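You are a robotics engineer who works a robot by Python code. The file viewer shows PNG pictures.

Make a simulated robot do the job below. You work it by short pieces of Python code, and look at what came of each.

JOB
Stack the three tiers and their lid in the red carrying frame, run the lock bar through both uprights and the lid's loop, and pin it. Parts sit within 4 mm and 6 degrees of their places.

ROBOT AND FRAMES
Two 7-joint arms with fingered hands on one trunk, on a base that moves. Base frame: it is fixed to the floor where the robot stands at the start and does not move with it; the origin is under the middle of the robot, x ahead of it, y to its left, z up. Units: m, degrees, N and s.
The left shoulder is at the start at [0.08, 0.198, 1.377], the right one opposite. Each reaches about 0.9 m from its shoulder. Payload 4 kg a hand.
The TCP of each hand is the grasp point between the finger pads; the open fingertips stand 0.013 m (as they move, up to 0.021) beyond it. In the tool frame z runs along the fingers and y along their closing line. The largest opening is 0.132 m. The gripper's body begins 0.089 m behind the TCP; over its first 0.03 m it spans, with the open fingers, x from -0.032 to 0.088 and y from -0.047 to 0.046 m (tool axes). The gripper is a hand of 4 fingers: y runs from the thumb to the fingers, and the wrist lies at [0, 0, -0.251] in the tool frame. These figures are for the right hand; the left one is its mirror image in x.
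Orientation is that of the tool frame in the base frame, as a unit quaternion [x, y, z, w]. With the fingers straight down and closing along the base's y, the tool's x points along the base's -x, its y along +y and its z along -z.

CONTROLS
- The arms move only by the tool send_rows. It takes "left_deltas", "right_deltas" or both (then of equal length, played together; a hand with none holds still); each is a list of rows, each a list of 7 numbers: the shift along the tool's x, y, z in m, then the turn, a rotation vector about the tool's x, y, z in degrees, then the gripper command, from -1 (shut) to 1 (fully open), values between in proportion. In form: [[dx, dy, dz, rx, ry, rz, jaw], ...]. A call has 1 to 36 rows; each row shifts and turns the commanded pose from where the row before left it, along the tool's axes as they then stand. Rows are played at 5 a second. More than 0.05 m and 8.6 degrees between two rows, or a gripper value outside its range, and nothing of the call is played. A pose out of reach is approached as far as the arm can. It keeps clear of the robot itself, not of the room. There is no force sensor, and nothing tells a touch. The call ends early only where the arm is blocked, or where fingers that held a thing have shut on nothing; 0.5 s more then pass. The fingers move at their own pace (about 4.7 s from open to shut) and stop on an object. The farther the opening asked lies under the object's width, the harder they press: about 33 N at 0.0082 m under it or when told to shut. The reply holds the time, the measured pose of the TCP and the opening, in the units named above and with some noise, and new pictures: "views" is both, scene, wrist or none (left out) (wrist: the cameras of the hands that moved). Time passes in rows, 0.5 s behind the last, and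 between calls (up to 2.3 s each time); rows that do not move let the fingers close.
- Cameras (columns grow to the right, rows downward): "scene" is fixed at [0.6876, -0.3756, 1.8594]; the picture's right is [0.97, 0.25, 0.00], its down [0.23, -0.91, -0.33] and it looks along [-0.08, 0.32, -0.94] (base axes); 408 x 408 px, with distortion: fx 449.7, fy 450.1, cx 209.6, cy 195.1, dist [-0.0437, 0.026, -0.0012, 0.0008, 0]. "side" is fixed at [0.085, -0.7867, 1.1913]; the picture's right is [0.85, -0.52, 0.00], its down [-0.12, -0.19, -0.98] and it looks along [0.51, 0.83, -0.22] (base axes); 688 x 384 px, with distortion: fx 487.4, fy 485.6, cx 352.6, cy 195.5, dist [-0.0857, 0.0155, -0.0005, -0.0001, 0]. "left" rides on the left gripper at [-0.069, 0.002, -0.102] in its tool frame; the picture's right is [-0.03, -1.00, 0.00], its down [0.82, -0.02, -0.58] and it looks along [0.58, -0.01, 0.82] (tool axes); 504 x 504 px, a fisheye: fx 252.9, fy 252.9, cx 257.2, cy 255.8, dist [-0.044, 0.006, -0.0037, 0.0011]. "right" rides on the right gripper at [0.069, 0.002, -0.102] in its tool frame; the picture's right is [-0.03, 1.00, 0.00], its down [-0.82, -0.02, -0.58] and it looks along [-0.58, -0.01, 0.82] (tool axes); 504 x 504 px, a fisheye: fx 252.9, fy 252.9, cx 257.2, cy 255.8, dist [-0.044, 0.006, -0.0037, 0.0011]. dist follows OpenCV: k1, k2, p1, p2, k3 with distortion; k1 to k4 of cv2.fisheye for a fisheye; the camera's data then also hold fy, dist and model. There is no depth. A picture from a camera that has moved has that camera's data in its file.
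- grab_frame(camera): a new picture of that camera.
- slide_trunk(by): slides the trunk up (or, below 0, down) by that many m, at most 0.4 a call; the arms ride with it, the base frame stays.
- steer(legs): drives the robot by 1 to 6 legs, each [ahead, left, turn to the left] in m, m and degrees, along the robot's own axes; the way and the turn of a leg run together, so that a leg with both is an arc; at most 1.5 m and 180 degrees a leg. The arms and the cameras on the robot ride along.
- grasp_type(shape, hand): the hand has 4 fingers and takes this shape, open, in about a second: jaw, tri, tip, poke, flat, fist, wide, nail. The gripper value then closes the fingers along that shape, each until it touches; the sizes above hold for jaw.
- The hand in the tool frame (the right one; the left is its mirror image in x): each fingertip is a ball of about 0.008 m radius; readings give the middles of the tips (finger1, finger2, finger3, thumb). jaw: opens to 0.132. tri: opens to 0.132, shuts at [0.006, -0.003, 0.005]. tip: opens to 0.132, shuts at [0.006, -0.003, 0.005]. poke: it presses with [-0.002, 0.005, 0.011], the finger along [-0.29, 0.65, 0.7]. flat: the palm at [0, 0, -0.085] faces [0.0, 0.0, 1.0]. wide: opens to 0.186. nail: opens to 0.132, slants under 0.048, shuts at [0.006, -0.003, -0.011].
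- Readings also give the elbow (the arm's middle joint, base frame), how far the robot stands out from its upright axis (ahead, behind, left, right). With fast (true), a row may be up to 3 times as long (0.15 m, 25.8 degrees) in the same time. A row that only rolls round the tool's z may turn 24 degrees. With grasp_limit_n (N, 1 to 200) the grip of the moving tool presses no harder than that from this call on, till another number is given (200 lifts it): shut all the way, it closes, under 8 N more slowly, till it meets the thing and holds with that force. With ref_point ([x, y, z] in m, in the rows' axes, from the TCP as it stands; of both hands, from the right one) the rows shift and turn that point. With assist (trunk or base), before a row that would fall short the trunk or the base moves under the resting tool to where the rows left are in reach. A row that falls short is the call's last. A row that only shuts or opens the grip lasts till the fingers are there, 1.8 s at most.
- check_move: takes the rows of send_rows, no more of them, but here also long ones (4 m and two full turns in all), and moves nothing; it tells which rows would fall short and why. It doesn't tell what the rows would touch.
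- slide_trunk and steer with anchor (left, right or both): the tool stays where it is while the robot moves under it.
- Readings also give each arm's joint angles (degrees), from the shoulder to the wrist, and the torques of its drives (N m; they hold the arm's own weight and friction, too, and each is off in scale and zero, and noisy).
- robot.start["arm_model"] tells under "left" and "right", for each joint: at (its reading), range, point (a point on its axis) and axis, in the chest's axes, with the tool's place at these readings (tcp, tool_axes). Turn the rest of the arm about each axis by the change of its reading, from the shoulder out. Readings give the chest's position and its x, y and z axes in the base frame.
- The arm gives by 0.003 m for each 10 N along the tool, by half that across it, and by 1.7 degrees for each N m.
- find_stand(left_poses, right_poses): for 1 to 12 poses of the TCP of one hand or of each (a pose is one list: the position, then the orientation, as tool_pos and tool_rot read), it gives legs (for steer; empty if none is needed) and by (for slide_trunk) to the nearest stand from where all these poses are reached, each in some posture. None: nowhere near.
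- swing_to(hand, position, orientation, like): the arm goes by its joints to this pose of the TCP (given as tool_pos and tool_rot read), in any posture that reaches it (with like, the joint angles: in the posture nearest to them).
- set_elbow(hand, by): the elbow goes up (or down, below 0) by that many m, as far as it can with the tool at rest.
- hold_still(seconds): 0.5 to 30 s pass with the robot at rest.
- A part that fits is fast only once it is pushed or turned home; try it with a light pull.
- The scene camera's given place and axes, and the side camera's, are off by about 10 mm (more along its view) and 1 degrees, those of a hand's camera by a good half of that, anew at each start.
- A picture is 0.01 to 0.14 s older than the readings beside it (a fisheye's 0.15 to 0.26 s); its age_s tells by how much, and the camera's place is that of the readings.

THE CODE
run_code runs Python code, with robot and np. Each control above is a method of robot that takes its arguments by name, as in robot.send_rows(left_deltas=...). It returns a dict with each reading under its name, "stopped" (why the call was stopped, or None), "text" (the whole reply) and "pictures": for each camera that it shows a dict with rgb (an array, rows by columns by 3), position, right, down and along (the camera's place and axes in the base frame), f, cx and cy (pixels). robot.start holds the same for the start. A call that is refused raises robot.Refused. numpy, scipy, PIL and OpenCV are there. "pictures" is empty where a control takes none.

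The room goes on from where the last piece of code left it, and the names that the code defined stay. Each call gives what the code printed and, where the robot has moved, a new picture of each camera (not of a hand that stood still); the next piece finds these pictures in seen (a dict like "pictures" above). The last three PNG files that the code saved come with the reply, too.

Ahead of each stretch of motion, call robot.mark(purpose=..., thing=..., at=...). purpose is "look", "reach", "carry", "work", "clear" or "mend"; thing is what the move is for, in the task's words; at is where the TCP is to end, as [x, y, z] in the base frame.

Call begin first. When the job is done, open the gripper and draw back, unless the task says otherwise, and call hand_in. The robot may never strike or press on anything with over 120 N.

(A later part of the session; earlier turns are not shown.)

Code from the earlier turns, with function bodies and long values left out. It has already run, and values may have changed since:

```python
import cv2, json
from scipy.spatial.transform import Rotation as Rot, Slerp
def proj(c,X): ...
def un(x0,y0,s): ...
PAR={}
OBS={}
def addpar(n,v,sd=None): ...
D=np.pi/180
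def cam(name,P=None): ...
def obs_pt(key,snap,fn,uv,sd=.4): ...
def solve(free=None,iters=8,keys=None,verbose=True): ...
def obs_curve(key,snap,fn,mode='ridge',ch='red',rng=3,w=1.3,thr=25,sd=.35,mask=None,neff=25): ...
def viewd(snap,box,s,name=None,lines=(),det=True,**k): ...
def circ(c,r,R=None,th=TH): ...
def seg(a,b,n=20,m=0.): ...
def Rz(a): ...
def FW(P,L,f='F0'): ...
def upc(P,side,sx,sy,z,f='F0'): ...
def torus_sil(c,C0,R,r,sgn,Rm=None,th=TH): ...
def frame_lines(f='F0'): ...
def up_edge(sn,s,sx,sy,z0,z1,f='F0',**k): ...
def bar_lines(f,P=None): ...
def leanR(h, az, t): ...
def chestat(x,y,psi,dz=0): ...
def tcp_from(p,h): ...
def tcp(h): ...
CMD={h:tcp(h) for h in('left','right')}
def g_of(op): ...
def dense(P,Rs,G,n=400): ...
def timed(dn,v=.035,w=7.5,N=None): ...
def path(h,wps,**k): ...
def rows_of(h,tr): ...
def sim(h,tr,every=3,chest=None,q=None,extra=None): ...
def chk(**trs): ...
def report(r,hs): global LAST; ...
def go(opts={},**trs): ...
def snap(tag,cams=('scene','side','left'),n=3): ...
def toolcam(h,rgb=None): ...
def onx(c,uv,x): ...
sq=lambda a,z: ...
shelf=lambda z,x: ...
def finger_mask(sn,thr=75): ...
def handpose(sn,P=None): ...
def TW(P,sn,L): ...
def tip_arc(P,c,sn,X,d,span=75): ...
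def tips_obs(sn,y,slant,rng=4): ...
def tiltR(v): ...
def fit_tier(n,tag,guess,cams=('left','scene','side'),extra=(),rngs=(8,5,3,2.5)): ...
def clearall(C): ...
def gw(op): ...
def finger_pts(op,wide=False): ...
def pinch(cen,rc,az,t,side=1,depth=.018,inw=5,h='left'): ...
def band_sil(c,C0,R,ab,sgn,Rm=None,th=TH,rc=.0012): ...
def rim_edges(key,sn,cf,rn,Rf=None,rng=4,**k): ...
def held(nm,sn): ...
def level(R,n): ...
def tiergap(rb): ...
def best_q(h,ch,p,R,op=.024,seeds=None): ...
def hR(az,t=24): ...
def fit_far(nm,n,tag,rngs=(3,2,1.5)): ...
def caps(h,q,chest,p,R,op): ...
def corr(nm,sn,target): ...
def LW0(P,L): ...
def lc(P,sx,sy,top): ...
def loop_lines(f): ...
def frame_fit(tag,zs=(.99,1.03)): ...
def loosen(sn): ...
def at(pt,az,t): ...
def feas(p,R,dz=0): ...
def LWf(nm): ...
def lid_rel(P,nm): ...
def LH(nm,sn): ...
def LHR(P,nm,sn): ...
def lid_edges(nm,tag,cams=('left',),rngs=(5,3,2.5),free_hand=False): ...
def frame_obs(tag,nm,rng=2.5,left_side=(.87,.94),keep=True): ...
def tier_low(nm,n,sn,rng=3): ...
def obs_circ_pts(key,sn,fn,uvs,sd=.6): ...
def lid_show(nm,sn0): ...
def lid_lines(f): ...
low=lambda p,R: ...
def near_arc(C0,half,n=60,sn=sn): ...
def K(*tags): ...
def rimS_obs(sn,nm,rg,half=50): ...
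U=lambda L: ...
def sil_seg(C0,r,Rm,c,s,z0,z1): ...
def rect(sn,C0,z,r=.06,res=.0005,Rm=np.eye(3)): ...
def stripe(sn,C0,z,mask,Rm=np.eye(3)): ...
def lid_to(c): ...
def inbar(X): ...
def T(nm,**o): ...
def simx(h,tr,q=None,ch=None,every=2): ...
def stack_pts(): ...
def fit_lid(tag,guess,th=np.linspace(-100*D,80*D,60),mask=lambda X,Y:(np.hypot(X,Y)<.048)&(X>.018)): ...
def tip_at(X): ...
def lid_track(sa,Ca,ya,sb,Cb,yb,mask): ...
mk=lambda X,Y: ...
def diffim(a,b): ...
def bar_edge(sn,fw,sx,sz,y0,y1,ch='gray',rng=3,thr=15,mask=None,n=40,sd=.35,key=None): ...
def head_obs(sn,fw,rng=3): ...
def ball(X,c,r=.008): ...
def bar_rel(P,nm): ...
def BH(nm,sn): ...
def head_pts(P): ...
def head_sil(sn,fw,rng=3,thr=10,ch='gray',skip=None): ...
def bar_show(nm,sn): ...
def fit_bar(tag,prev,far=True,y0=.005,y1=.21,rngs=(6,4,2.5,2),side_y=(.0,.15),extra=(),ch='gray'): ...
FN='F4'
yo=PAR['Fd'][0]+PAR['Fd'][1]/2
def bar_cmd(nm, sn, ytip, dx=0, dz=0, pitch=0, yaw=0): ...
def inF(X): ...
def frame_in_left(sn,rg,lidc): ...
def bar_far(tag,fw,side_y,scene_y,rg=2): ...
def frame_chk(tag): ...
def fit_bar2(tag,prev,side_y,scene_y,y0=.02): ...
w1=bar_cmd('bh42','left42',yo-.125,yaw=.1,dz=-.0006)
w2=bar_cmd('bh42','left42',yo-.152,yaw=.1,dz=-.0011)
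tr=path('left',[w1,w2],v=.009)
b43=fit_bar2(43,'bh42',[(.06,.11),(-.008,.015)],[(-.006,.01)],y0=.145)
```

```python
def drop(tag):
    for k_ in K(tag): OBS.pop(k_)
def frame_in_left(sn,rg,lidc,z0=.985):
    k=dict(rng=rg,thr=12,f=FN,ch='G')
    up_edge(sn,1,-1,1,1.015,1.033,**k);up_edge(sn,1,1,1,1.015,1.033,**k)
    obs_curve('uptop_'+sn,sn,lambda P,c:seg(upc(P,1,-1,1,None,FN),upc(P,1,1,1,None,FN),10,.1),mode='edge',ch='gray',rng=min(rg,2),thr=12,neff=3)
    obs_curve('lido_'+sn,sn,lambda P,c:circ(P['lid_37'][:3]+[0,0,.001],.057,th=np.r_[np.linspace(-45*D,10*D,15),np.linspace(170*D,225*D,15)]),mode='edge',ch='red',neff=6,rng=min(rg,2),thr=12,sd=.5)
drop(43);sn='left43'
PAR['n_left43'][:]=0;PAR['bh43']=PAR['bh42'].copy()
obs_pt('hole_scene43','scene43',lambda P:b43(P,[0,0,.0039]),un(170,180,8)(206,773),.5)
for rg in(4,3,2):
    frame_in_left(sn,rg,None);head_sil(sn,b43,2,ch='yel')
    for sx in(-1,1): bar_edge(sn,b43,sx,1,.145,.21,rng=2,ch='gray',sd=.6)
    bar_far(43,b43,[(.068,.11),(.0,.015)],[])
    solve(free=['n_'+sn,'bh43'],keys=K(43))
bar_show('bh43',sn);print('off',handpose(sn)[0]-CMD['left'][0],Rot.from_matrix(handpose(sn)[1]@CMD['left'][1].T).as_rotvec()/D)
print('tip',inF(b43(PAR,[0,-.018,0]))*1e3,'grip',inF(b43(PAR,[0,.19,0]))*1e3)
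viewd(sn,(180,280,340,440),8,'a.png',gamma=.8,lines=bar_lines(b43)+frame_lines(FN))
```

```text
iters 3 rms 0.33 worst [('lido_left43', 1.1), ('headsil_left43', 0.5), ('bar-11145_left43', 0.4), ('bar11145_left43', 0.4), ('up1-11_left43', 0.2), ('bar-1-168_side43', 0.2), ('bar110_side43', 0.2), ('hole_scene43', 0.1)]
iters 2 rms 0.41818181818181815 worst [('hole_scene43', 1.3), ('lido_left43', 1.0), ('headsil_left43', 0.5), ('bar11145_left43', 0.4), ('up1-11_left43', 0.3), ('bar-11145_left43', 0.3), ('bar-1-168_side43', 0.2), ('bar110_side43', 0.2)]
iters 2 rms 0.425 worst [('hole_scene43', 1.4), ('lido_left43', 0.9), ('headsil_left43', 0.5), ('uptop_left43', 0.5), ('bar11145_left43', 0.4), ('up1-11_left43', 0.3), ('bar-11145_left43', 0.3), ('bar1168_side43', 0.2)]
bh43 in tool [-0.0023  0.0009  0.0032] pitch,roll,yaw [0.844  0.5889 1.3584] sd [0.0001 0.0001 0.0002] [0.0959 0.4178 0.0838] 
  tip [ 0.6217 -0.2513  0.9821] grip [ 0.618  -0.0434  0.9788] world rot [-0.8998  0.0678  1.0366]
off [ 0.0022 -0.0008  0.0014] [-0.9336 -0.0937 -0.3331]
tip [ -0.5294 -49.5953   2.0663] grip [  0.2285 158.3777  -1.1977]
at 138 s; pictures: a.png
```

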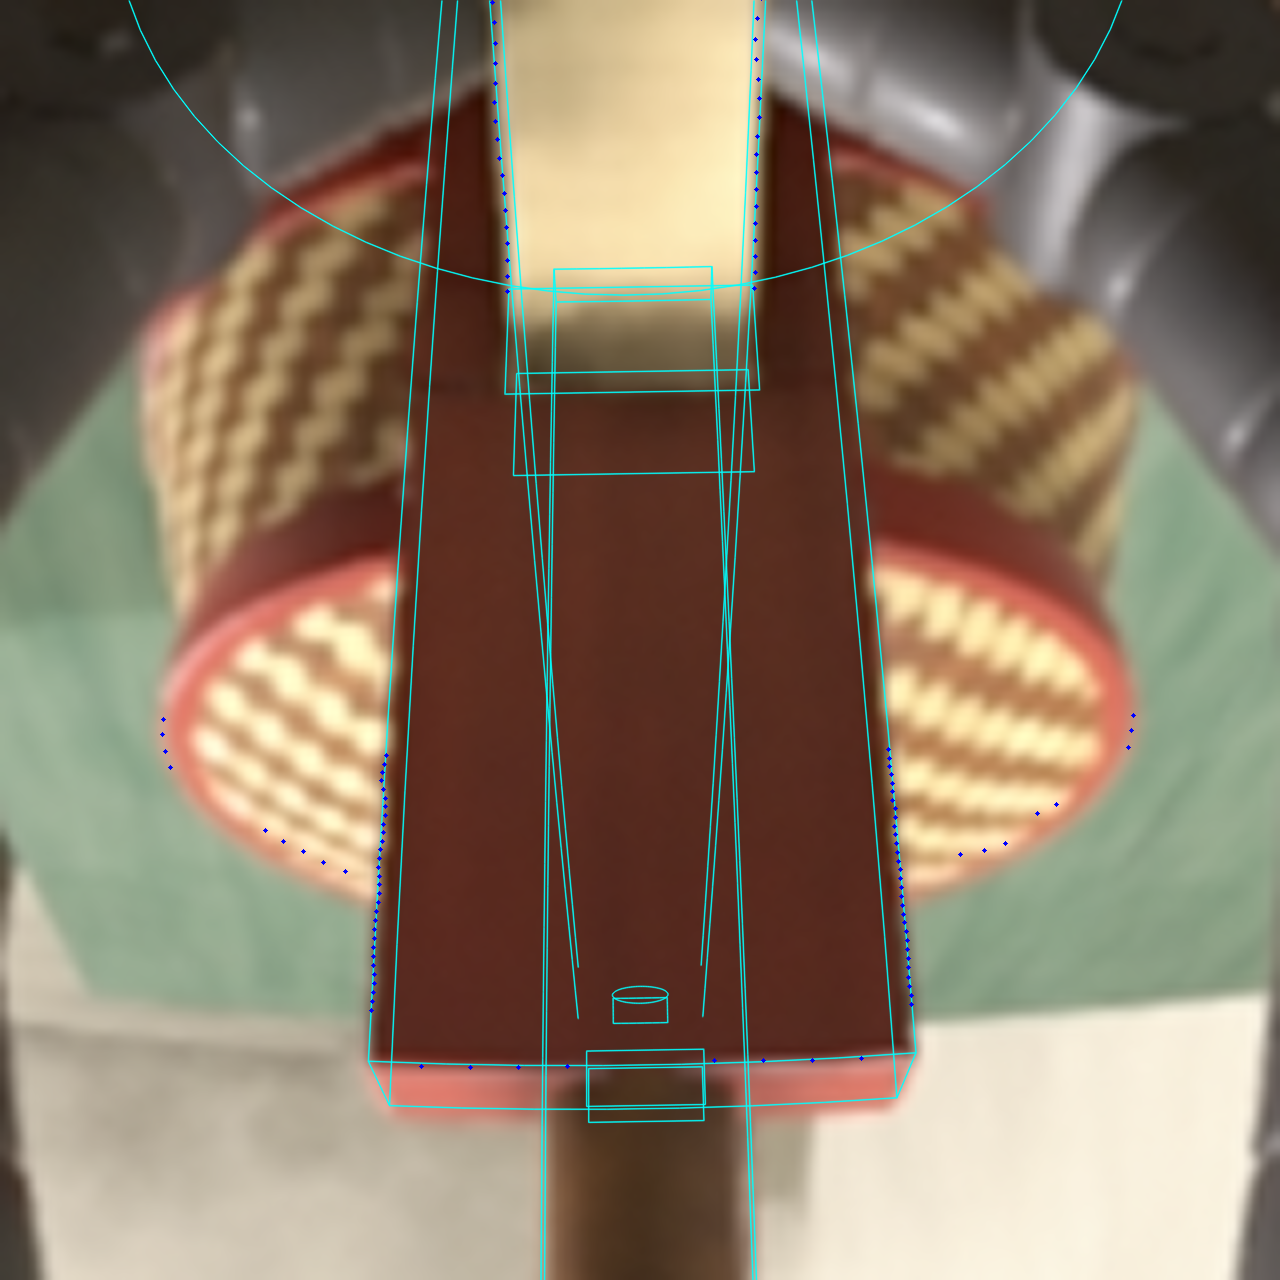

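```python
OBS.pop('lido_left43');solve(free=['n_'+sn,'bh43'],keys=K(43));print('tip',inF(b43(PAR,[0,-.018,0]))*1e3,'grip',inF(b43(PAR,[0,.19,0]))*1e3)
off=handpose(sn)[0]-CMD['left'][0];print(off)
azf=90+PAR[FN][2]/D+.35
LP=np.array([.018,0,.005]);Rh=leanR('left',azf,15)
hc=inF(b43(PAR,[0,.2186+.0105,0]));hcW=FW(PAR,[0,hc[1],.979],FN)
ph=hcW-Rh@LP-off
g4=gw(.05);p0,R0=CMD['left']
robot.mark(purpose='reach',thing='lock bar',at=[float(x) for x in ph])
r=go(left=[(p0,R0,g4)])
if r['left_opening']>.042:
    tr=path('left',[(ph,Rh,gw(.044))],v=.02,w=5);simx('left',tr)
    r=go(left=tr)
snap(44,n=4);frame_chk(44)
viewd('side44',(350,160,510,250),9,'c.png',gamma=.8,lines=bar_lines(b43))
viewd('left44',(130,180,380,500),4,'a.png',gamma=.8,lines=bar_lines(b43)+frame_lines(FN))
```

```text
iters 2 rms 0.38181818181818183 worst [('hole_scene43', 1.8), ('headsil_left43', 0.5), ('bar11145_left43', 0.4), ('uptop_left43', 0.4), ('bar-11145_left43', 0.3), ('up1-11_left43', 0.2), ('bar110_side43', 0.2), ('bar1168_side43', 0.1)]
tip [  0.2092 -49.3513   1.7363] grip [  0.1495 158.6305  -1.0088]
[ 0.0022 -0.0005  0.0015]
t 139.2 stopped None chest [0.1383, -0.0019, 1.3838]
left tcp [ 0.617  -0.0474  0.9836] err mm [ 0.4 -2.6  2.8] deg [-0.56 -0.03 -0.26] read [0.6159, -0.047, 0.9831] open 0.0501 
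 q [-14.9, -13.1, 61.7, 66.7, 118.0, 151.4, -31.9] tau [0.08, 9.64, 10.99, 6.19, -0.04, -0.1, 0.06] 
 tips [[-0.0174, 0.0319, 0.0044], [0.0177, 0.0334, 0.005], [0.0182, -0.0331, 0.0051], [-0.018, -0.0334, 0.0049]]
0 [ 0.616 -0.04   0.98 ] [-14 -14  61  68 119 151 -32] 0.0 {'neck': 29, 'body': 27, 'f0': 34, 'f1': 39, 'f2': 37, 'brk': 22} ('ymax', np.float64(0.257)) elb [0.36 0.11 1.13]
2 [ 0.615 -0.015  0.979] [ -7 -18  60  75 127 149 -34] 0.0 {} ('ymax', np.float64(0.257)) elb [0.35 0.13 1.12]
4 [0.614 0.01  0.978] [  0 -21  58  80 135 147 -36] 0.0 {} ('ymax', np.float64(0.253)) elb [0.34 0.15 1.11]
5 [0.614 0.015 0.978] [  2 -21  57  81 136 147 -37] 0.0 {} ('ymax', np.float64(0.252)) elb [0.33 0.15 1.11]
t 140.9 stopped None chest [0.138, -0.0015, 1.3838]
left tcp [0.6164 0.015  0.9798] err mm [ 2.2 -0.1  2.2] deg [-0.6   0.01 -0.19] read [0.613, 0.0152, 0.979] open 0.0431 
 q [2.3, -21.2, 57.1, 81.5, 137.0, 147.1, -37.3] tau [-0.33, 8.11, 9.96, 6.17, 0.19, -0.03, 0.1] 
 tips [[-0.0168, 0.0289, 0.0057], [0.018, 0.0301, 0.006], [0.0185, -0.0302, 0.0059], [-0.0183, -0.0299, 0.0057]]
F_44 [ 0.6209 -0.2017  0.0249] moved mm,deg [-0.34    0.081   0.1801]
at 141 s; pictures: scene, left, side, c.png, a.png
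```

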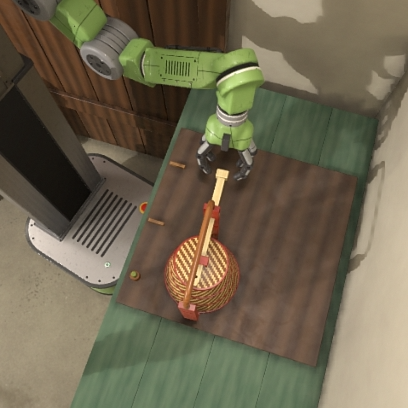

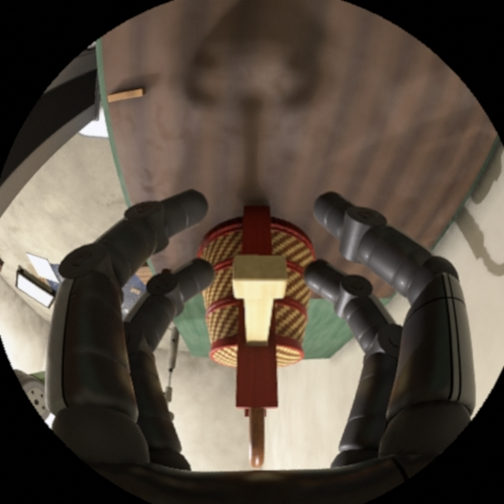

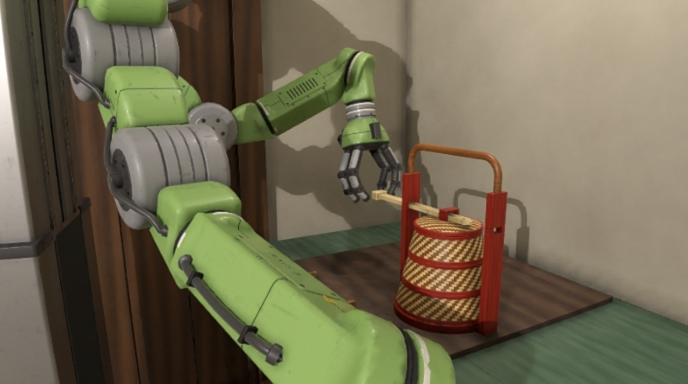

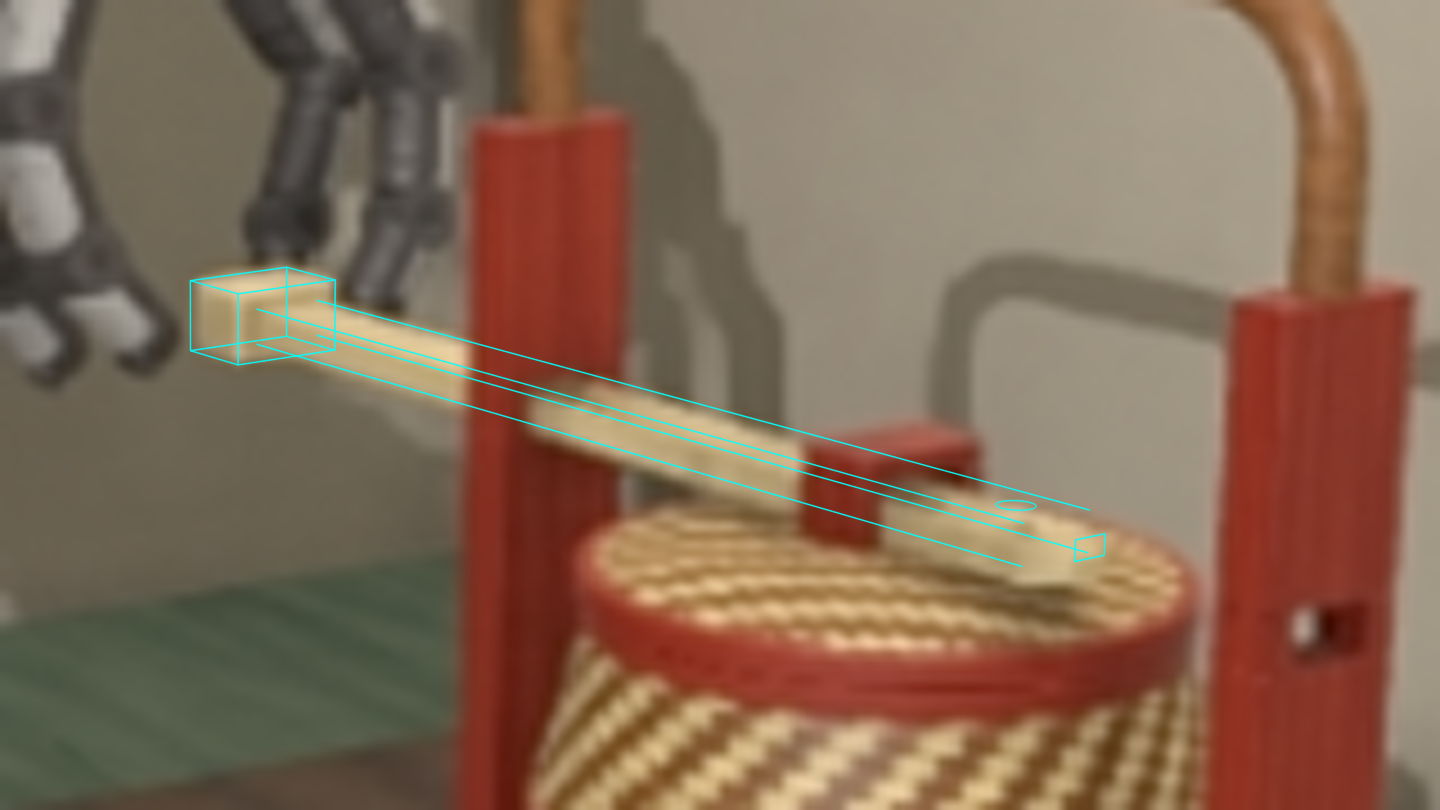

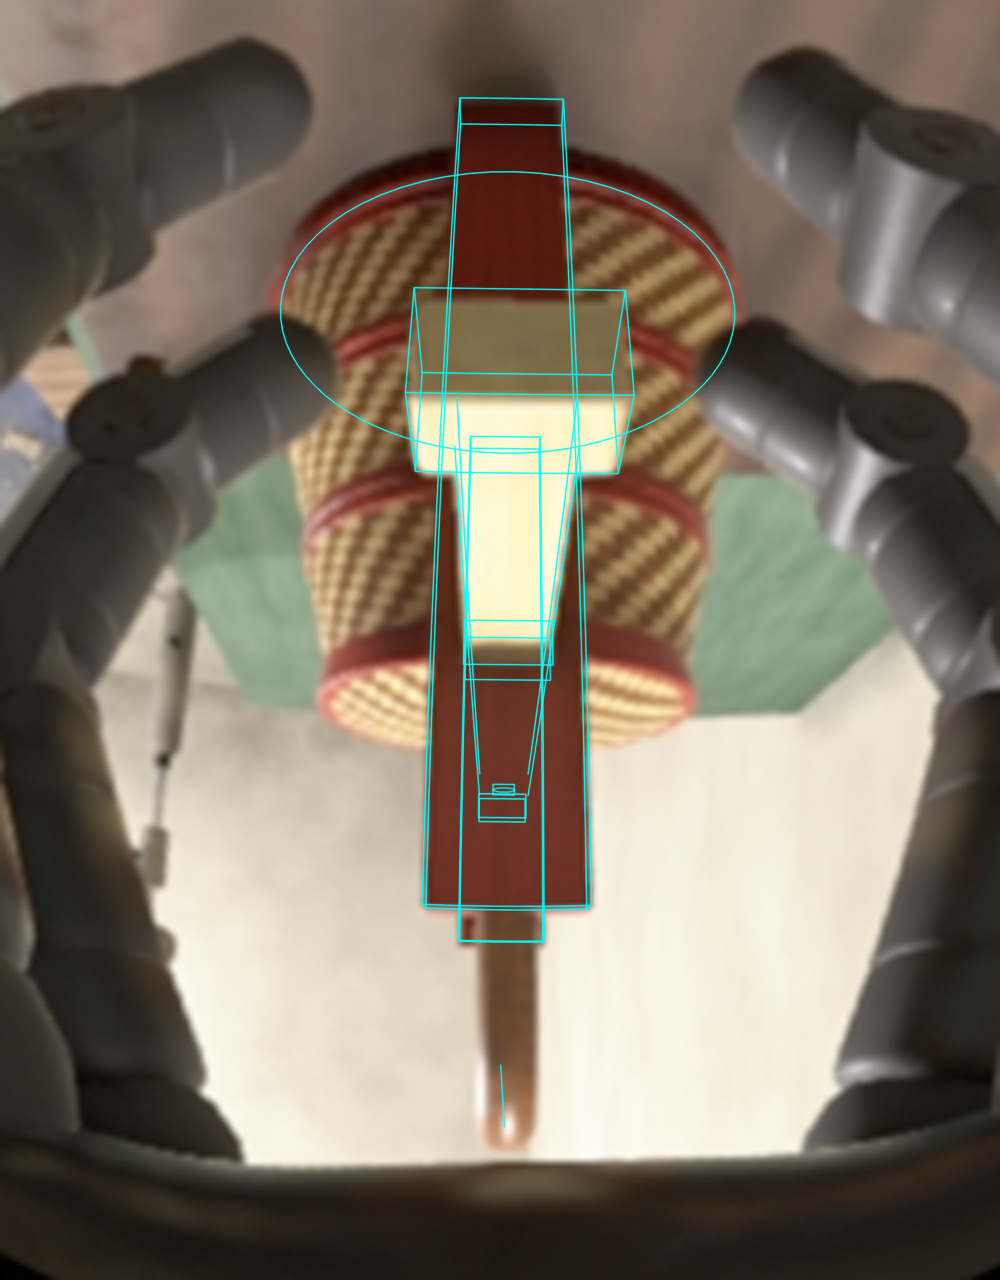

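```python
def BF(nm):
    def f(P,L): v=P[nm];return FW(P,(np.array(L)-[0,.19,0])@cv2.Rodrigues(v[3:].copy())[0].T+v[:3]+[0,0,P['slot'][0]],FN)
    return f
def frame_in_left(sn,rg,lidc=None,bot=True):
    k=dict(rng=rg,thr=12,f=FN,ch='G')
    up_edge(sn,1,-1,1,1.015,1.033,**k);up_edge(sn,1,1,1,1.015,1.033,**k)
    obs_curve('uptop_'+sn,sn,lambda P,c:seg(upc(P,1,-1,1,None,FN),upc(P,1,1,1,None,FN),10,.1),mode='edge',ch='gray',rng=min(rg,2),thr=12,neff=3,sd=.6)
    if bot:
        obs_curve('upbot_'+sn,sn,lambda P,c:seg(upc(P,1,-1,1,P['zb'][0],FN),upc(P,1,1,1,P['zb'][0],FN),10,.1),mode='edge',ch='G',rng=min(rg,2),thr=6,neff=3,sd=.5)
        for sx in(-1,1): obs_curve(f'uplow{sx}_'+sn,sn,lambda P,c,sx=sx:seg(upc(P,1,sx,1,.815,FN),upc(P,1,sx,1,.835,FN),10),mode='edge',ch='G',rng=min(rg,2),thr=6,neff=3,sd=.5)
def fit_barF(tag,init,side_y,hole=None,y0=.15,skip=None,bot=True):
    sn=f'left{tag}';nm=f'bf{tag}';drop(tag);addpar(nm,init,[.003,.003,.003,.05,.02,.05]);loosen(sn);fw=BF(nm)
    if hole is not None: obs_pt(f'hole_scene{tag}',f'scene{tag}',lambda P:fw(P,[0,0,.0039]),hole,.7)
    for rg in(3,2,2):
        qs=proj(cam(sn),fw(PAR,[[-.0095,.2186,.0075],[.0095,.2186,.0075]]))
        frame_in_left(sn,rg,bot=bot);head_sil(sn,fw,rg,ch='yel',skip=lambda Q:(Q[:,0]>qs[0,0])&(Q[:,0]<qs[1,0])&(Q[:,1]>qs[0,1]-4))
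        if y0<.205:
            for sx in(-1,1): bar_edge(sn,fw,sx,1,y0,.21,rng=2,ch='gray',sd=.6)
        bar_far(tag,fw,side_y,[])
        for a,b in side_y: bar_edge(f'scene{tag}',fw,1,0,a,b,rng=1.5,sd=.7,thr=20)
        solve(free=['n_'+sn,nm],keys=K(tag),verbose=False)
    solve(free=['n_'+sn,nm],keys=K(tag))
    print(nm,PAR[nm][:3]*1e3,PAR[nm][3:]/D,'off',handpose(sn)[0]-CMD['left'][0],Rot.from_matrix(handpose(sn)[1]@CMD['left'][1].T).as_rotvec()/D)
    print('tip',inF(fw(PAR,[0,-.018,0]))*1e3,'head',inF(fw(PAR,[0,.2276,0]))*1e3,'pinch',inF(TW(PAR,sn,LP))*1e3);return fw
b44=fit_barF(44,[0,.1586,-.001,0,0,0],[(.068,.11),(0,.015),(.17,.2)])
viewd('side44',(350,160,510,250),9,'c.png',gamma=.8,lines=bar_lines(b44)+frame_lines(FN))
viewd('left44',(180,190,330,430),6,'a.png',gamma=.8,lines=frame_lines(FN))
```

```text
iters 0 rms 0.19444444444444448 worst [('uptop_left44', 0.5), ('headsil_left44', 0.4), ('bar-1-10_side44', 0.3), ('up1-11_left44', 0.2), ('up111_left44', 0.2), ('uplow1_left44', 0.2), ('bar11150_left44', 0.2), ('bar-1-168_side44', 0.2)]
bf44 [  0.0353 159.9396  -1.3668] [ 0.0091  0.2519 -0.3294] off [0.0024 0.0011 0.0014] [-0.6289 -0.3318 -0.2169]
tip [ -1.1605 -48.057   -1.397 ] head [  0.2515 197.539   -1.3613] pinch [  0.1421 199.2949  -0.9826]
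at 141 s; pictures: c.png, a.png
```

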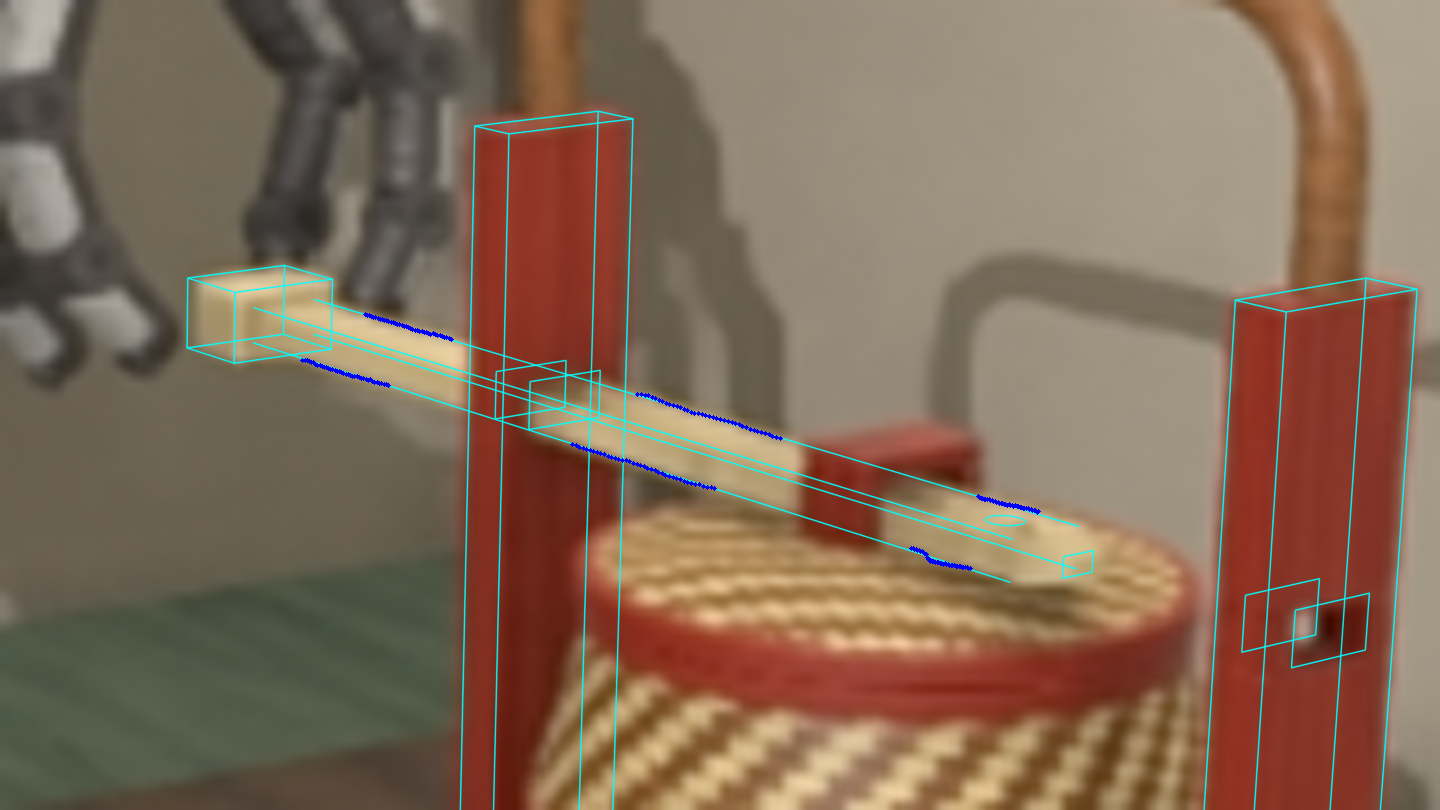

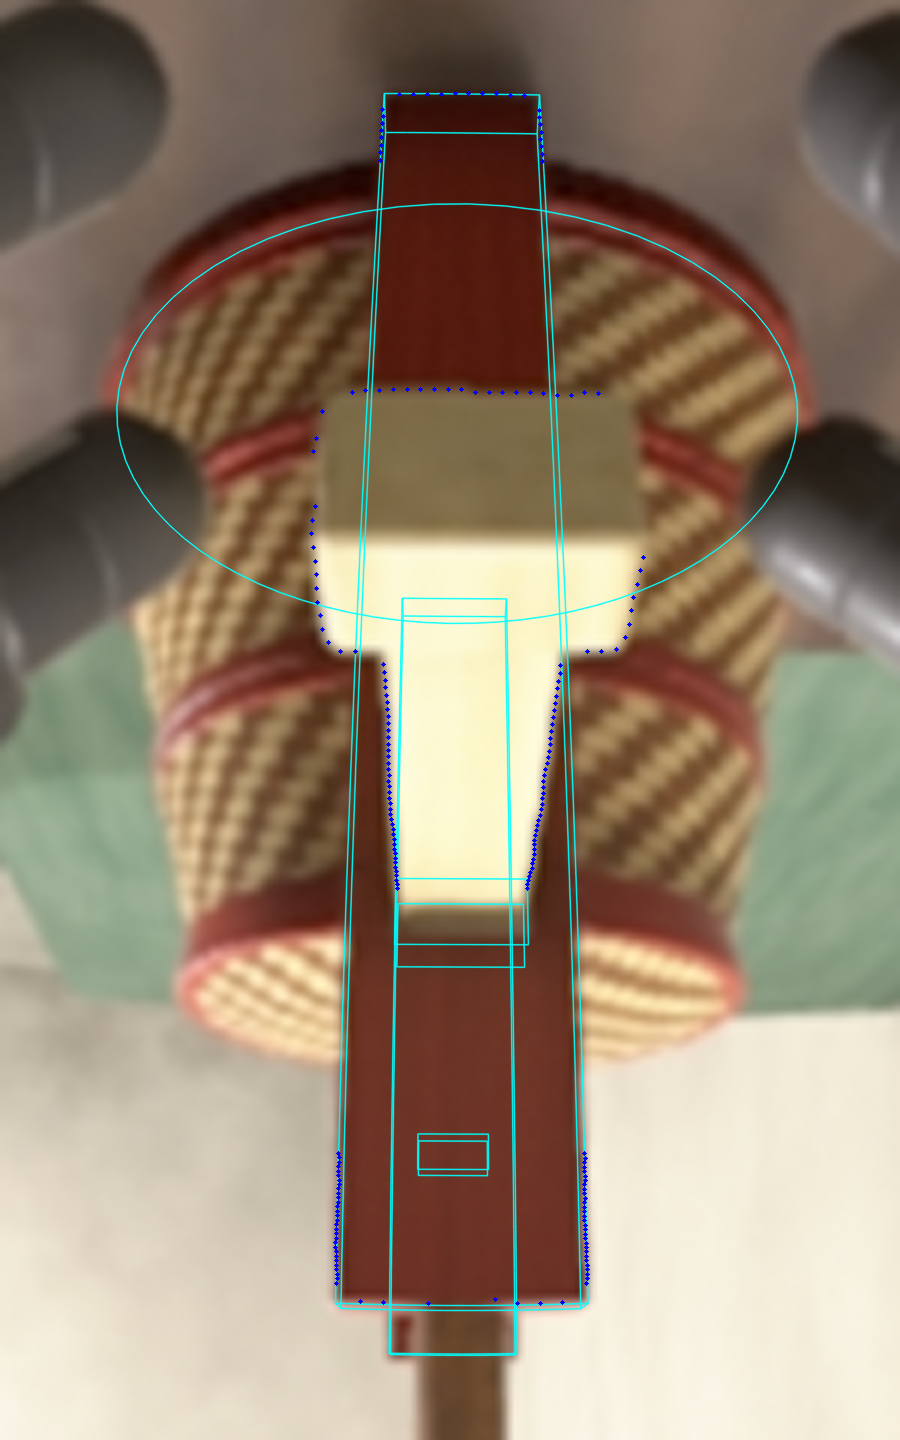

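```python
p0,R0=CMD['left'];g5=gw(.016)
r=go(dict(grasp_limit_n=14),left=[(p0,R0,g5)])
snap(45,n=4)
b45=fit_barF(45,PAR['bf44'],[(.068,.11),(0,.015),(.17,.2)],bot=False)
viewd('side45',(350,160,510,250),9,'c.png',gamma=.8,lines=bar_lines(b45))
viewd('left45',(180,170,330,430),5,'a.png',gamma=.8)
```

```text
t 142.4 stopped None chest [0.1381, -0.0015, 1.3838]
left tcp [0.6152 0.0146 0.9798] err mm [ 1.  -0.5  2.2] deg [-0.35 -0.27 -0.18] read [0.6132, 0.015, 0.9788] open 0.0171 
 q [2.0, -21.3, 57.2, 81.5, 136.7, 146.9, -37.1] tau [0.11, 7.57, 10.12, 6.24, 0.25, 0.06, 0.08] 
 tips [[-0.0183, 0.0155, 0.0056], [0.0184, 0.0201, 0.0061], [0.0171, -0.0202, 0.0057], [-0.0175, -0.0159, 0.005]]
iters 0 rms 0.2133333333333334 worst [('headsil_left45', 0.8), ('uptop_left45', 0.4), ('bar11150_left45', 0.3), ('bar110_side45', 0.3), ('up1-11_left45', 0.2), ('up111_left45', 0.2), ('bar-1-10_side45', 0.2), ('bar-11150_left45', 0.2)]
bf45 [  0.1066 157.2813  -1.7211] [-0.4118 -0.5252 -0.4258] off [0.0023 0.001  0.0012] [-0.4549 -0.1172  0.038 ]
tip [ -1.4461 -50.7076  -0.2332] head [  0.3873 194.8793  -1.9901] pinch [  0.1646 199.1588  -1.2366]
at 142 s; pictures: scene, left, side, c.png, a.png
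```

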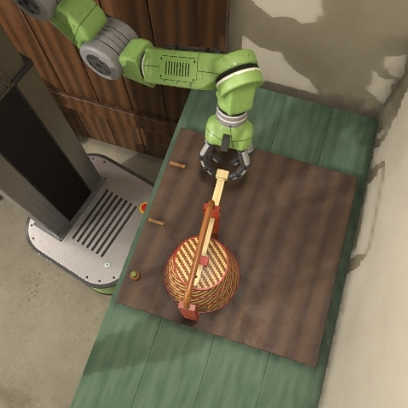

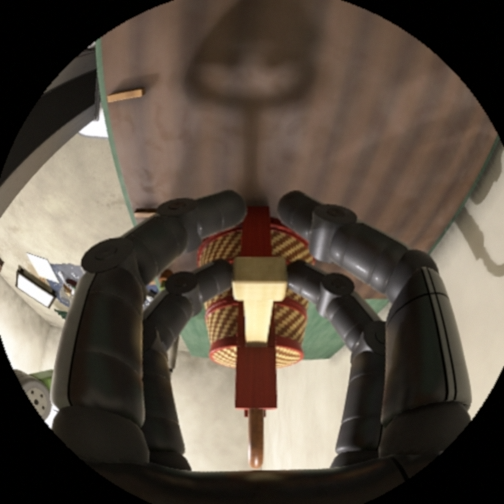

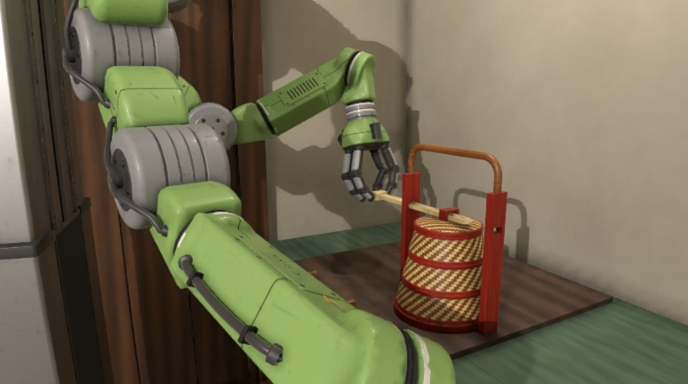

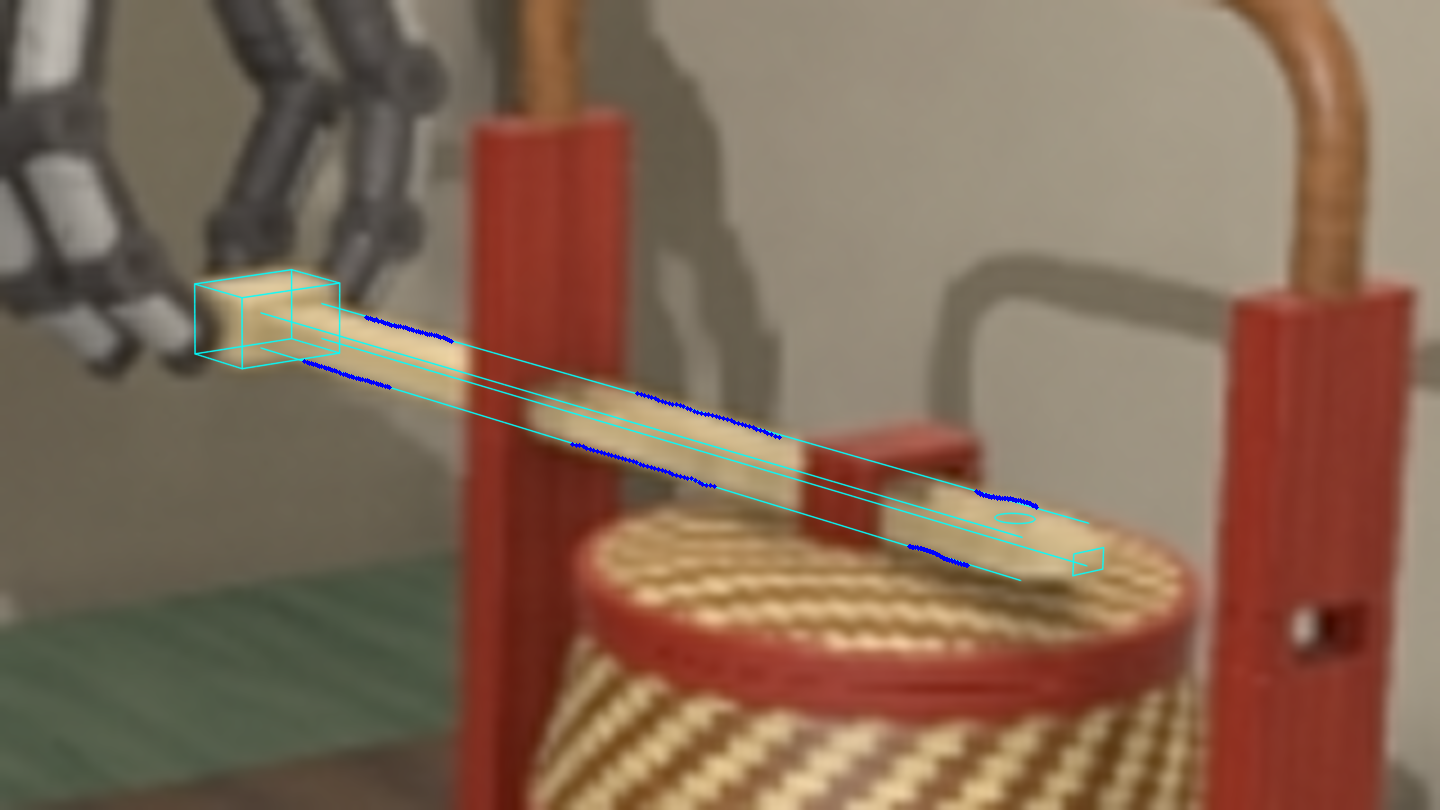

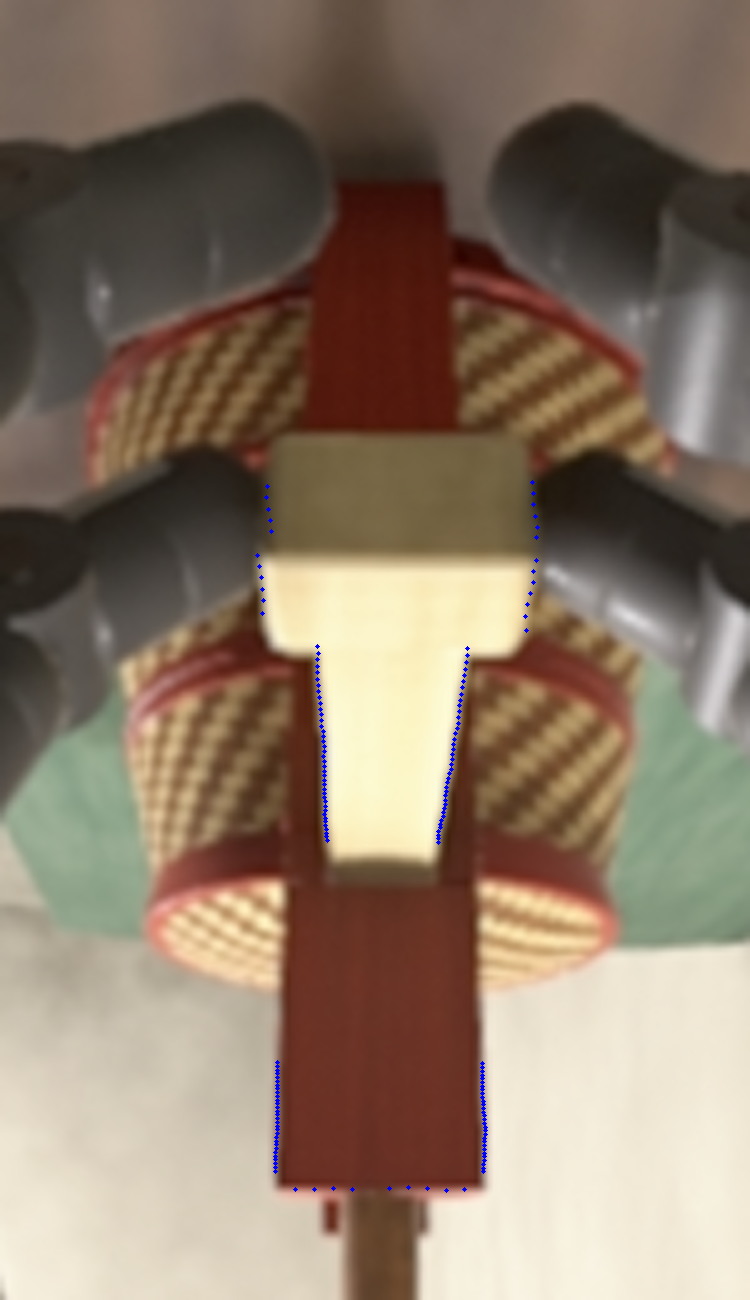

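```python
p0,R0=CMD['left'];RF=Rz(PAR[FN][2]+.0025)
p1=p0+RF@[-.0003,-.035,0]
robot.mark(purpose='work',thing='lock bar',at=[float(x) for x in p0+RF@[0,-.085,0]])
r=go(left=path('left',[(p1,R0)],v=.007))
snap(46,n=4);frame_chk(46)
def head_sil2(sn,fw,rg,skip):
    head_sil(sn,fw,rg,ch='G',skip=skip,thr=12)
def fit_barF(tag,init,side_y,hole=None,y0=.15,skip=None,bot=True,nprev=None):
    sn=f'left{tag}';nm=f'bf{tag}';drop(tag);addpar(nm,init,[.003,.002,.003,.05,.02,.05]);loosen(sn);fw=BF(nm)
    if hole is not None: obs_pt(f'hole_scene{tag}',f'scene{tag}',lambda P:fw(P,[0,0,.0039]),hole,.7)
    for rg in(3,2): frame_in_left(sn,rg,bot=bot);solve(free=['n_'+sn],keys=K(tag),verbose=False)
    for rg in(5,3,2,2):
        qs=proj(cam(sn),fw(PAR,[[-.0095,.2186,.0075],[.0095,.2186,.0075]]))
        frame_in_left(sn,2,bot=bot);head_sil2(sn,fw,rg,lambda Q:(Q[:,0]>qs[0,0])&(Q[:,0]<qs[1,0])&(Q[:,1]>qs[0,1]-4))
        if y0<.205:
            for sx in(-1,1): bar_edge(sn,fw,sx,1,y0,.21,rng=2,ch='gray',sd=.6)
        bar_far(tag,fw,side_y,[])
        for a,b in side_y: bar_edge(f'scene{tag}',fw,1,0,a,b,rng=1.5,sd=.7,thr=20)
        solve(free=['n_'+sn,nm],keys=K(tag),verbose=False)
    solve(free=['n_'+sn,nm],keys=K(tag))
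    print(nm,PAR[nm][:3]*1e3,PAR[nm][3:]/D,'off',handpose(sn)[0]-CMD['left'][0],Rot.from_matrix(handpose(sn)[1]@CMD['left'][1].T).as_rotvec()/D)
    print('tip',inF(fw(PAR,[0,-.018,0]))*1e3,'head',inF(fw(PAR,[0,.2276,0]))*1e3,'pinch',inF(TW(PAR,sn,LP))*1e3);return fw
b46=fit_barF(46,PAR['bf44']-[0,.035,0,0,0,0],[(.103,.145),(0,.045)],y0=.18,bot=False)
viewd('side46',(360,160,520,250),9,'c.png',gamma=.8,lines=bar_lines(b46)+frame_lines(FN))
viewd('left46',(180,170,330,430),5,'a.png',gamma=.8)
viewd('scene46',(170,180,250,330),8,'b.png',gamma=.8)
```

```text
t 144.6 stopped None chest [0.1382, -0.0016, 1.3838]
left tcp [ 0.6168 -0.0197  0.9791] err mm [2.  0.2 1.4] deg [-0.38 -0.29 -0.21] read [0.6147, -0.0222, 0.9786] open 0.016 
 q [-3.5, -17.6, 54.2, 81.3, 137.6, 145.1, -30.5] tau [0.15, 8.16, 10.16, 6.5, 0.3, -0.01, 0.05] 
 tips [[-0.0181, 0.0168, 0.0059], [0.0179, 0.0188, 0.0057], [0.0179, -0.0181, 0.0063], [-0.0186, -0.016, 0.0062]]
F_46 [ 0.6209 -0.2016  0.0251] moved mm,deg [-0.3476  0.101   0.1942]
iters 0 rms 0.2833333333333334 worst [('headsil_left46', 1.1), ('uptop_left46', 0.5), ('bar-1-10_side46', 0.3), ('up1-11_left46', 0.2), ('up111_left46', 0.2), ('bar-11180_left46', 0.2), ('bar11180_left46', 0.2), ('bar-1-1103_side46', 0.2)]
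bf46 [ -0.1803 124.05    -1.2812] [ 0.2091 -0.1472 -0.38  ] off [0.0025 0.0008 0.0017] [-0.4    -0.2488 -0.1726]
tip [ -1.5589 -83.9441  -2.0421] head [  0.0689 161.6489  -1.1437] pinch [  0.0787 164.0446  -0.7588]
at 145 s; pictures: scene, left, side, c.png, a.png, b.png
```

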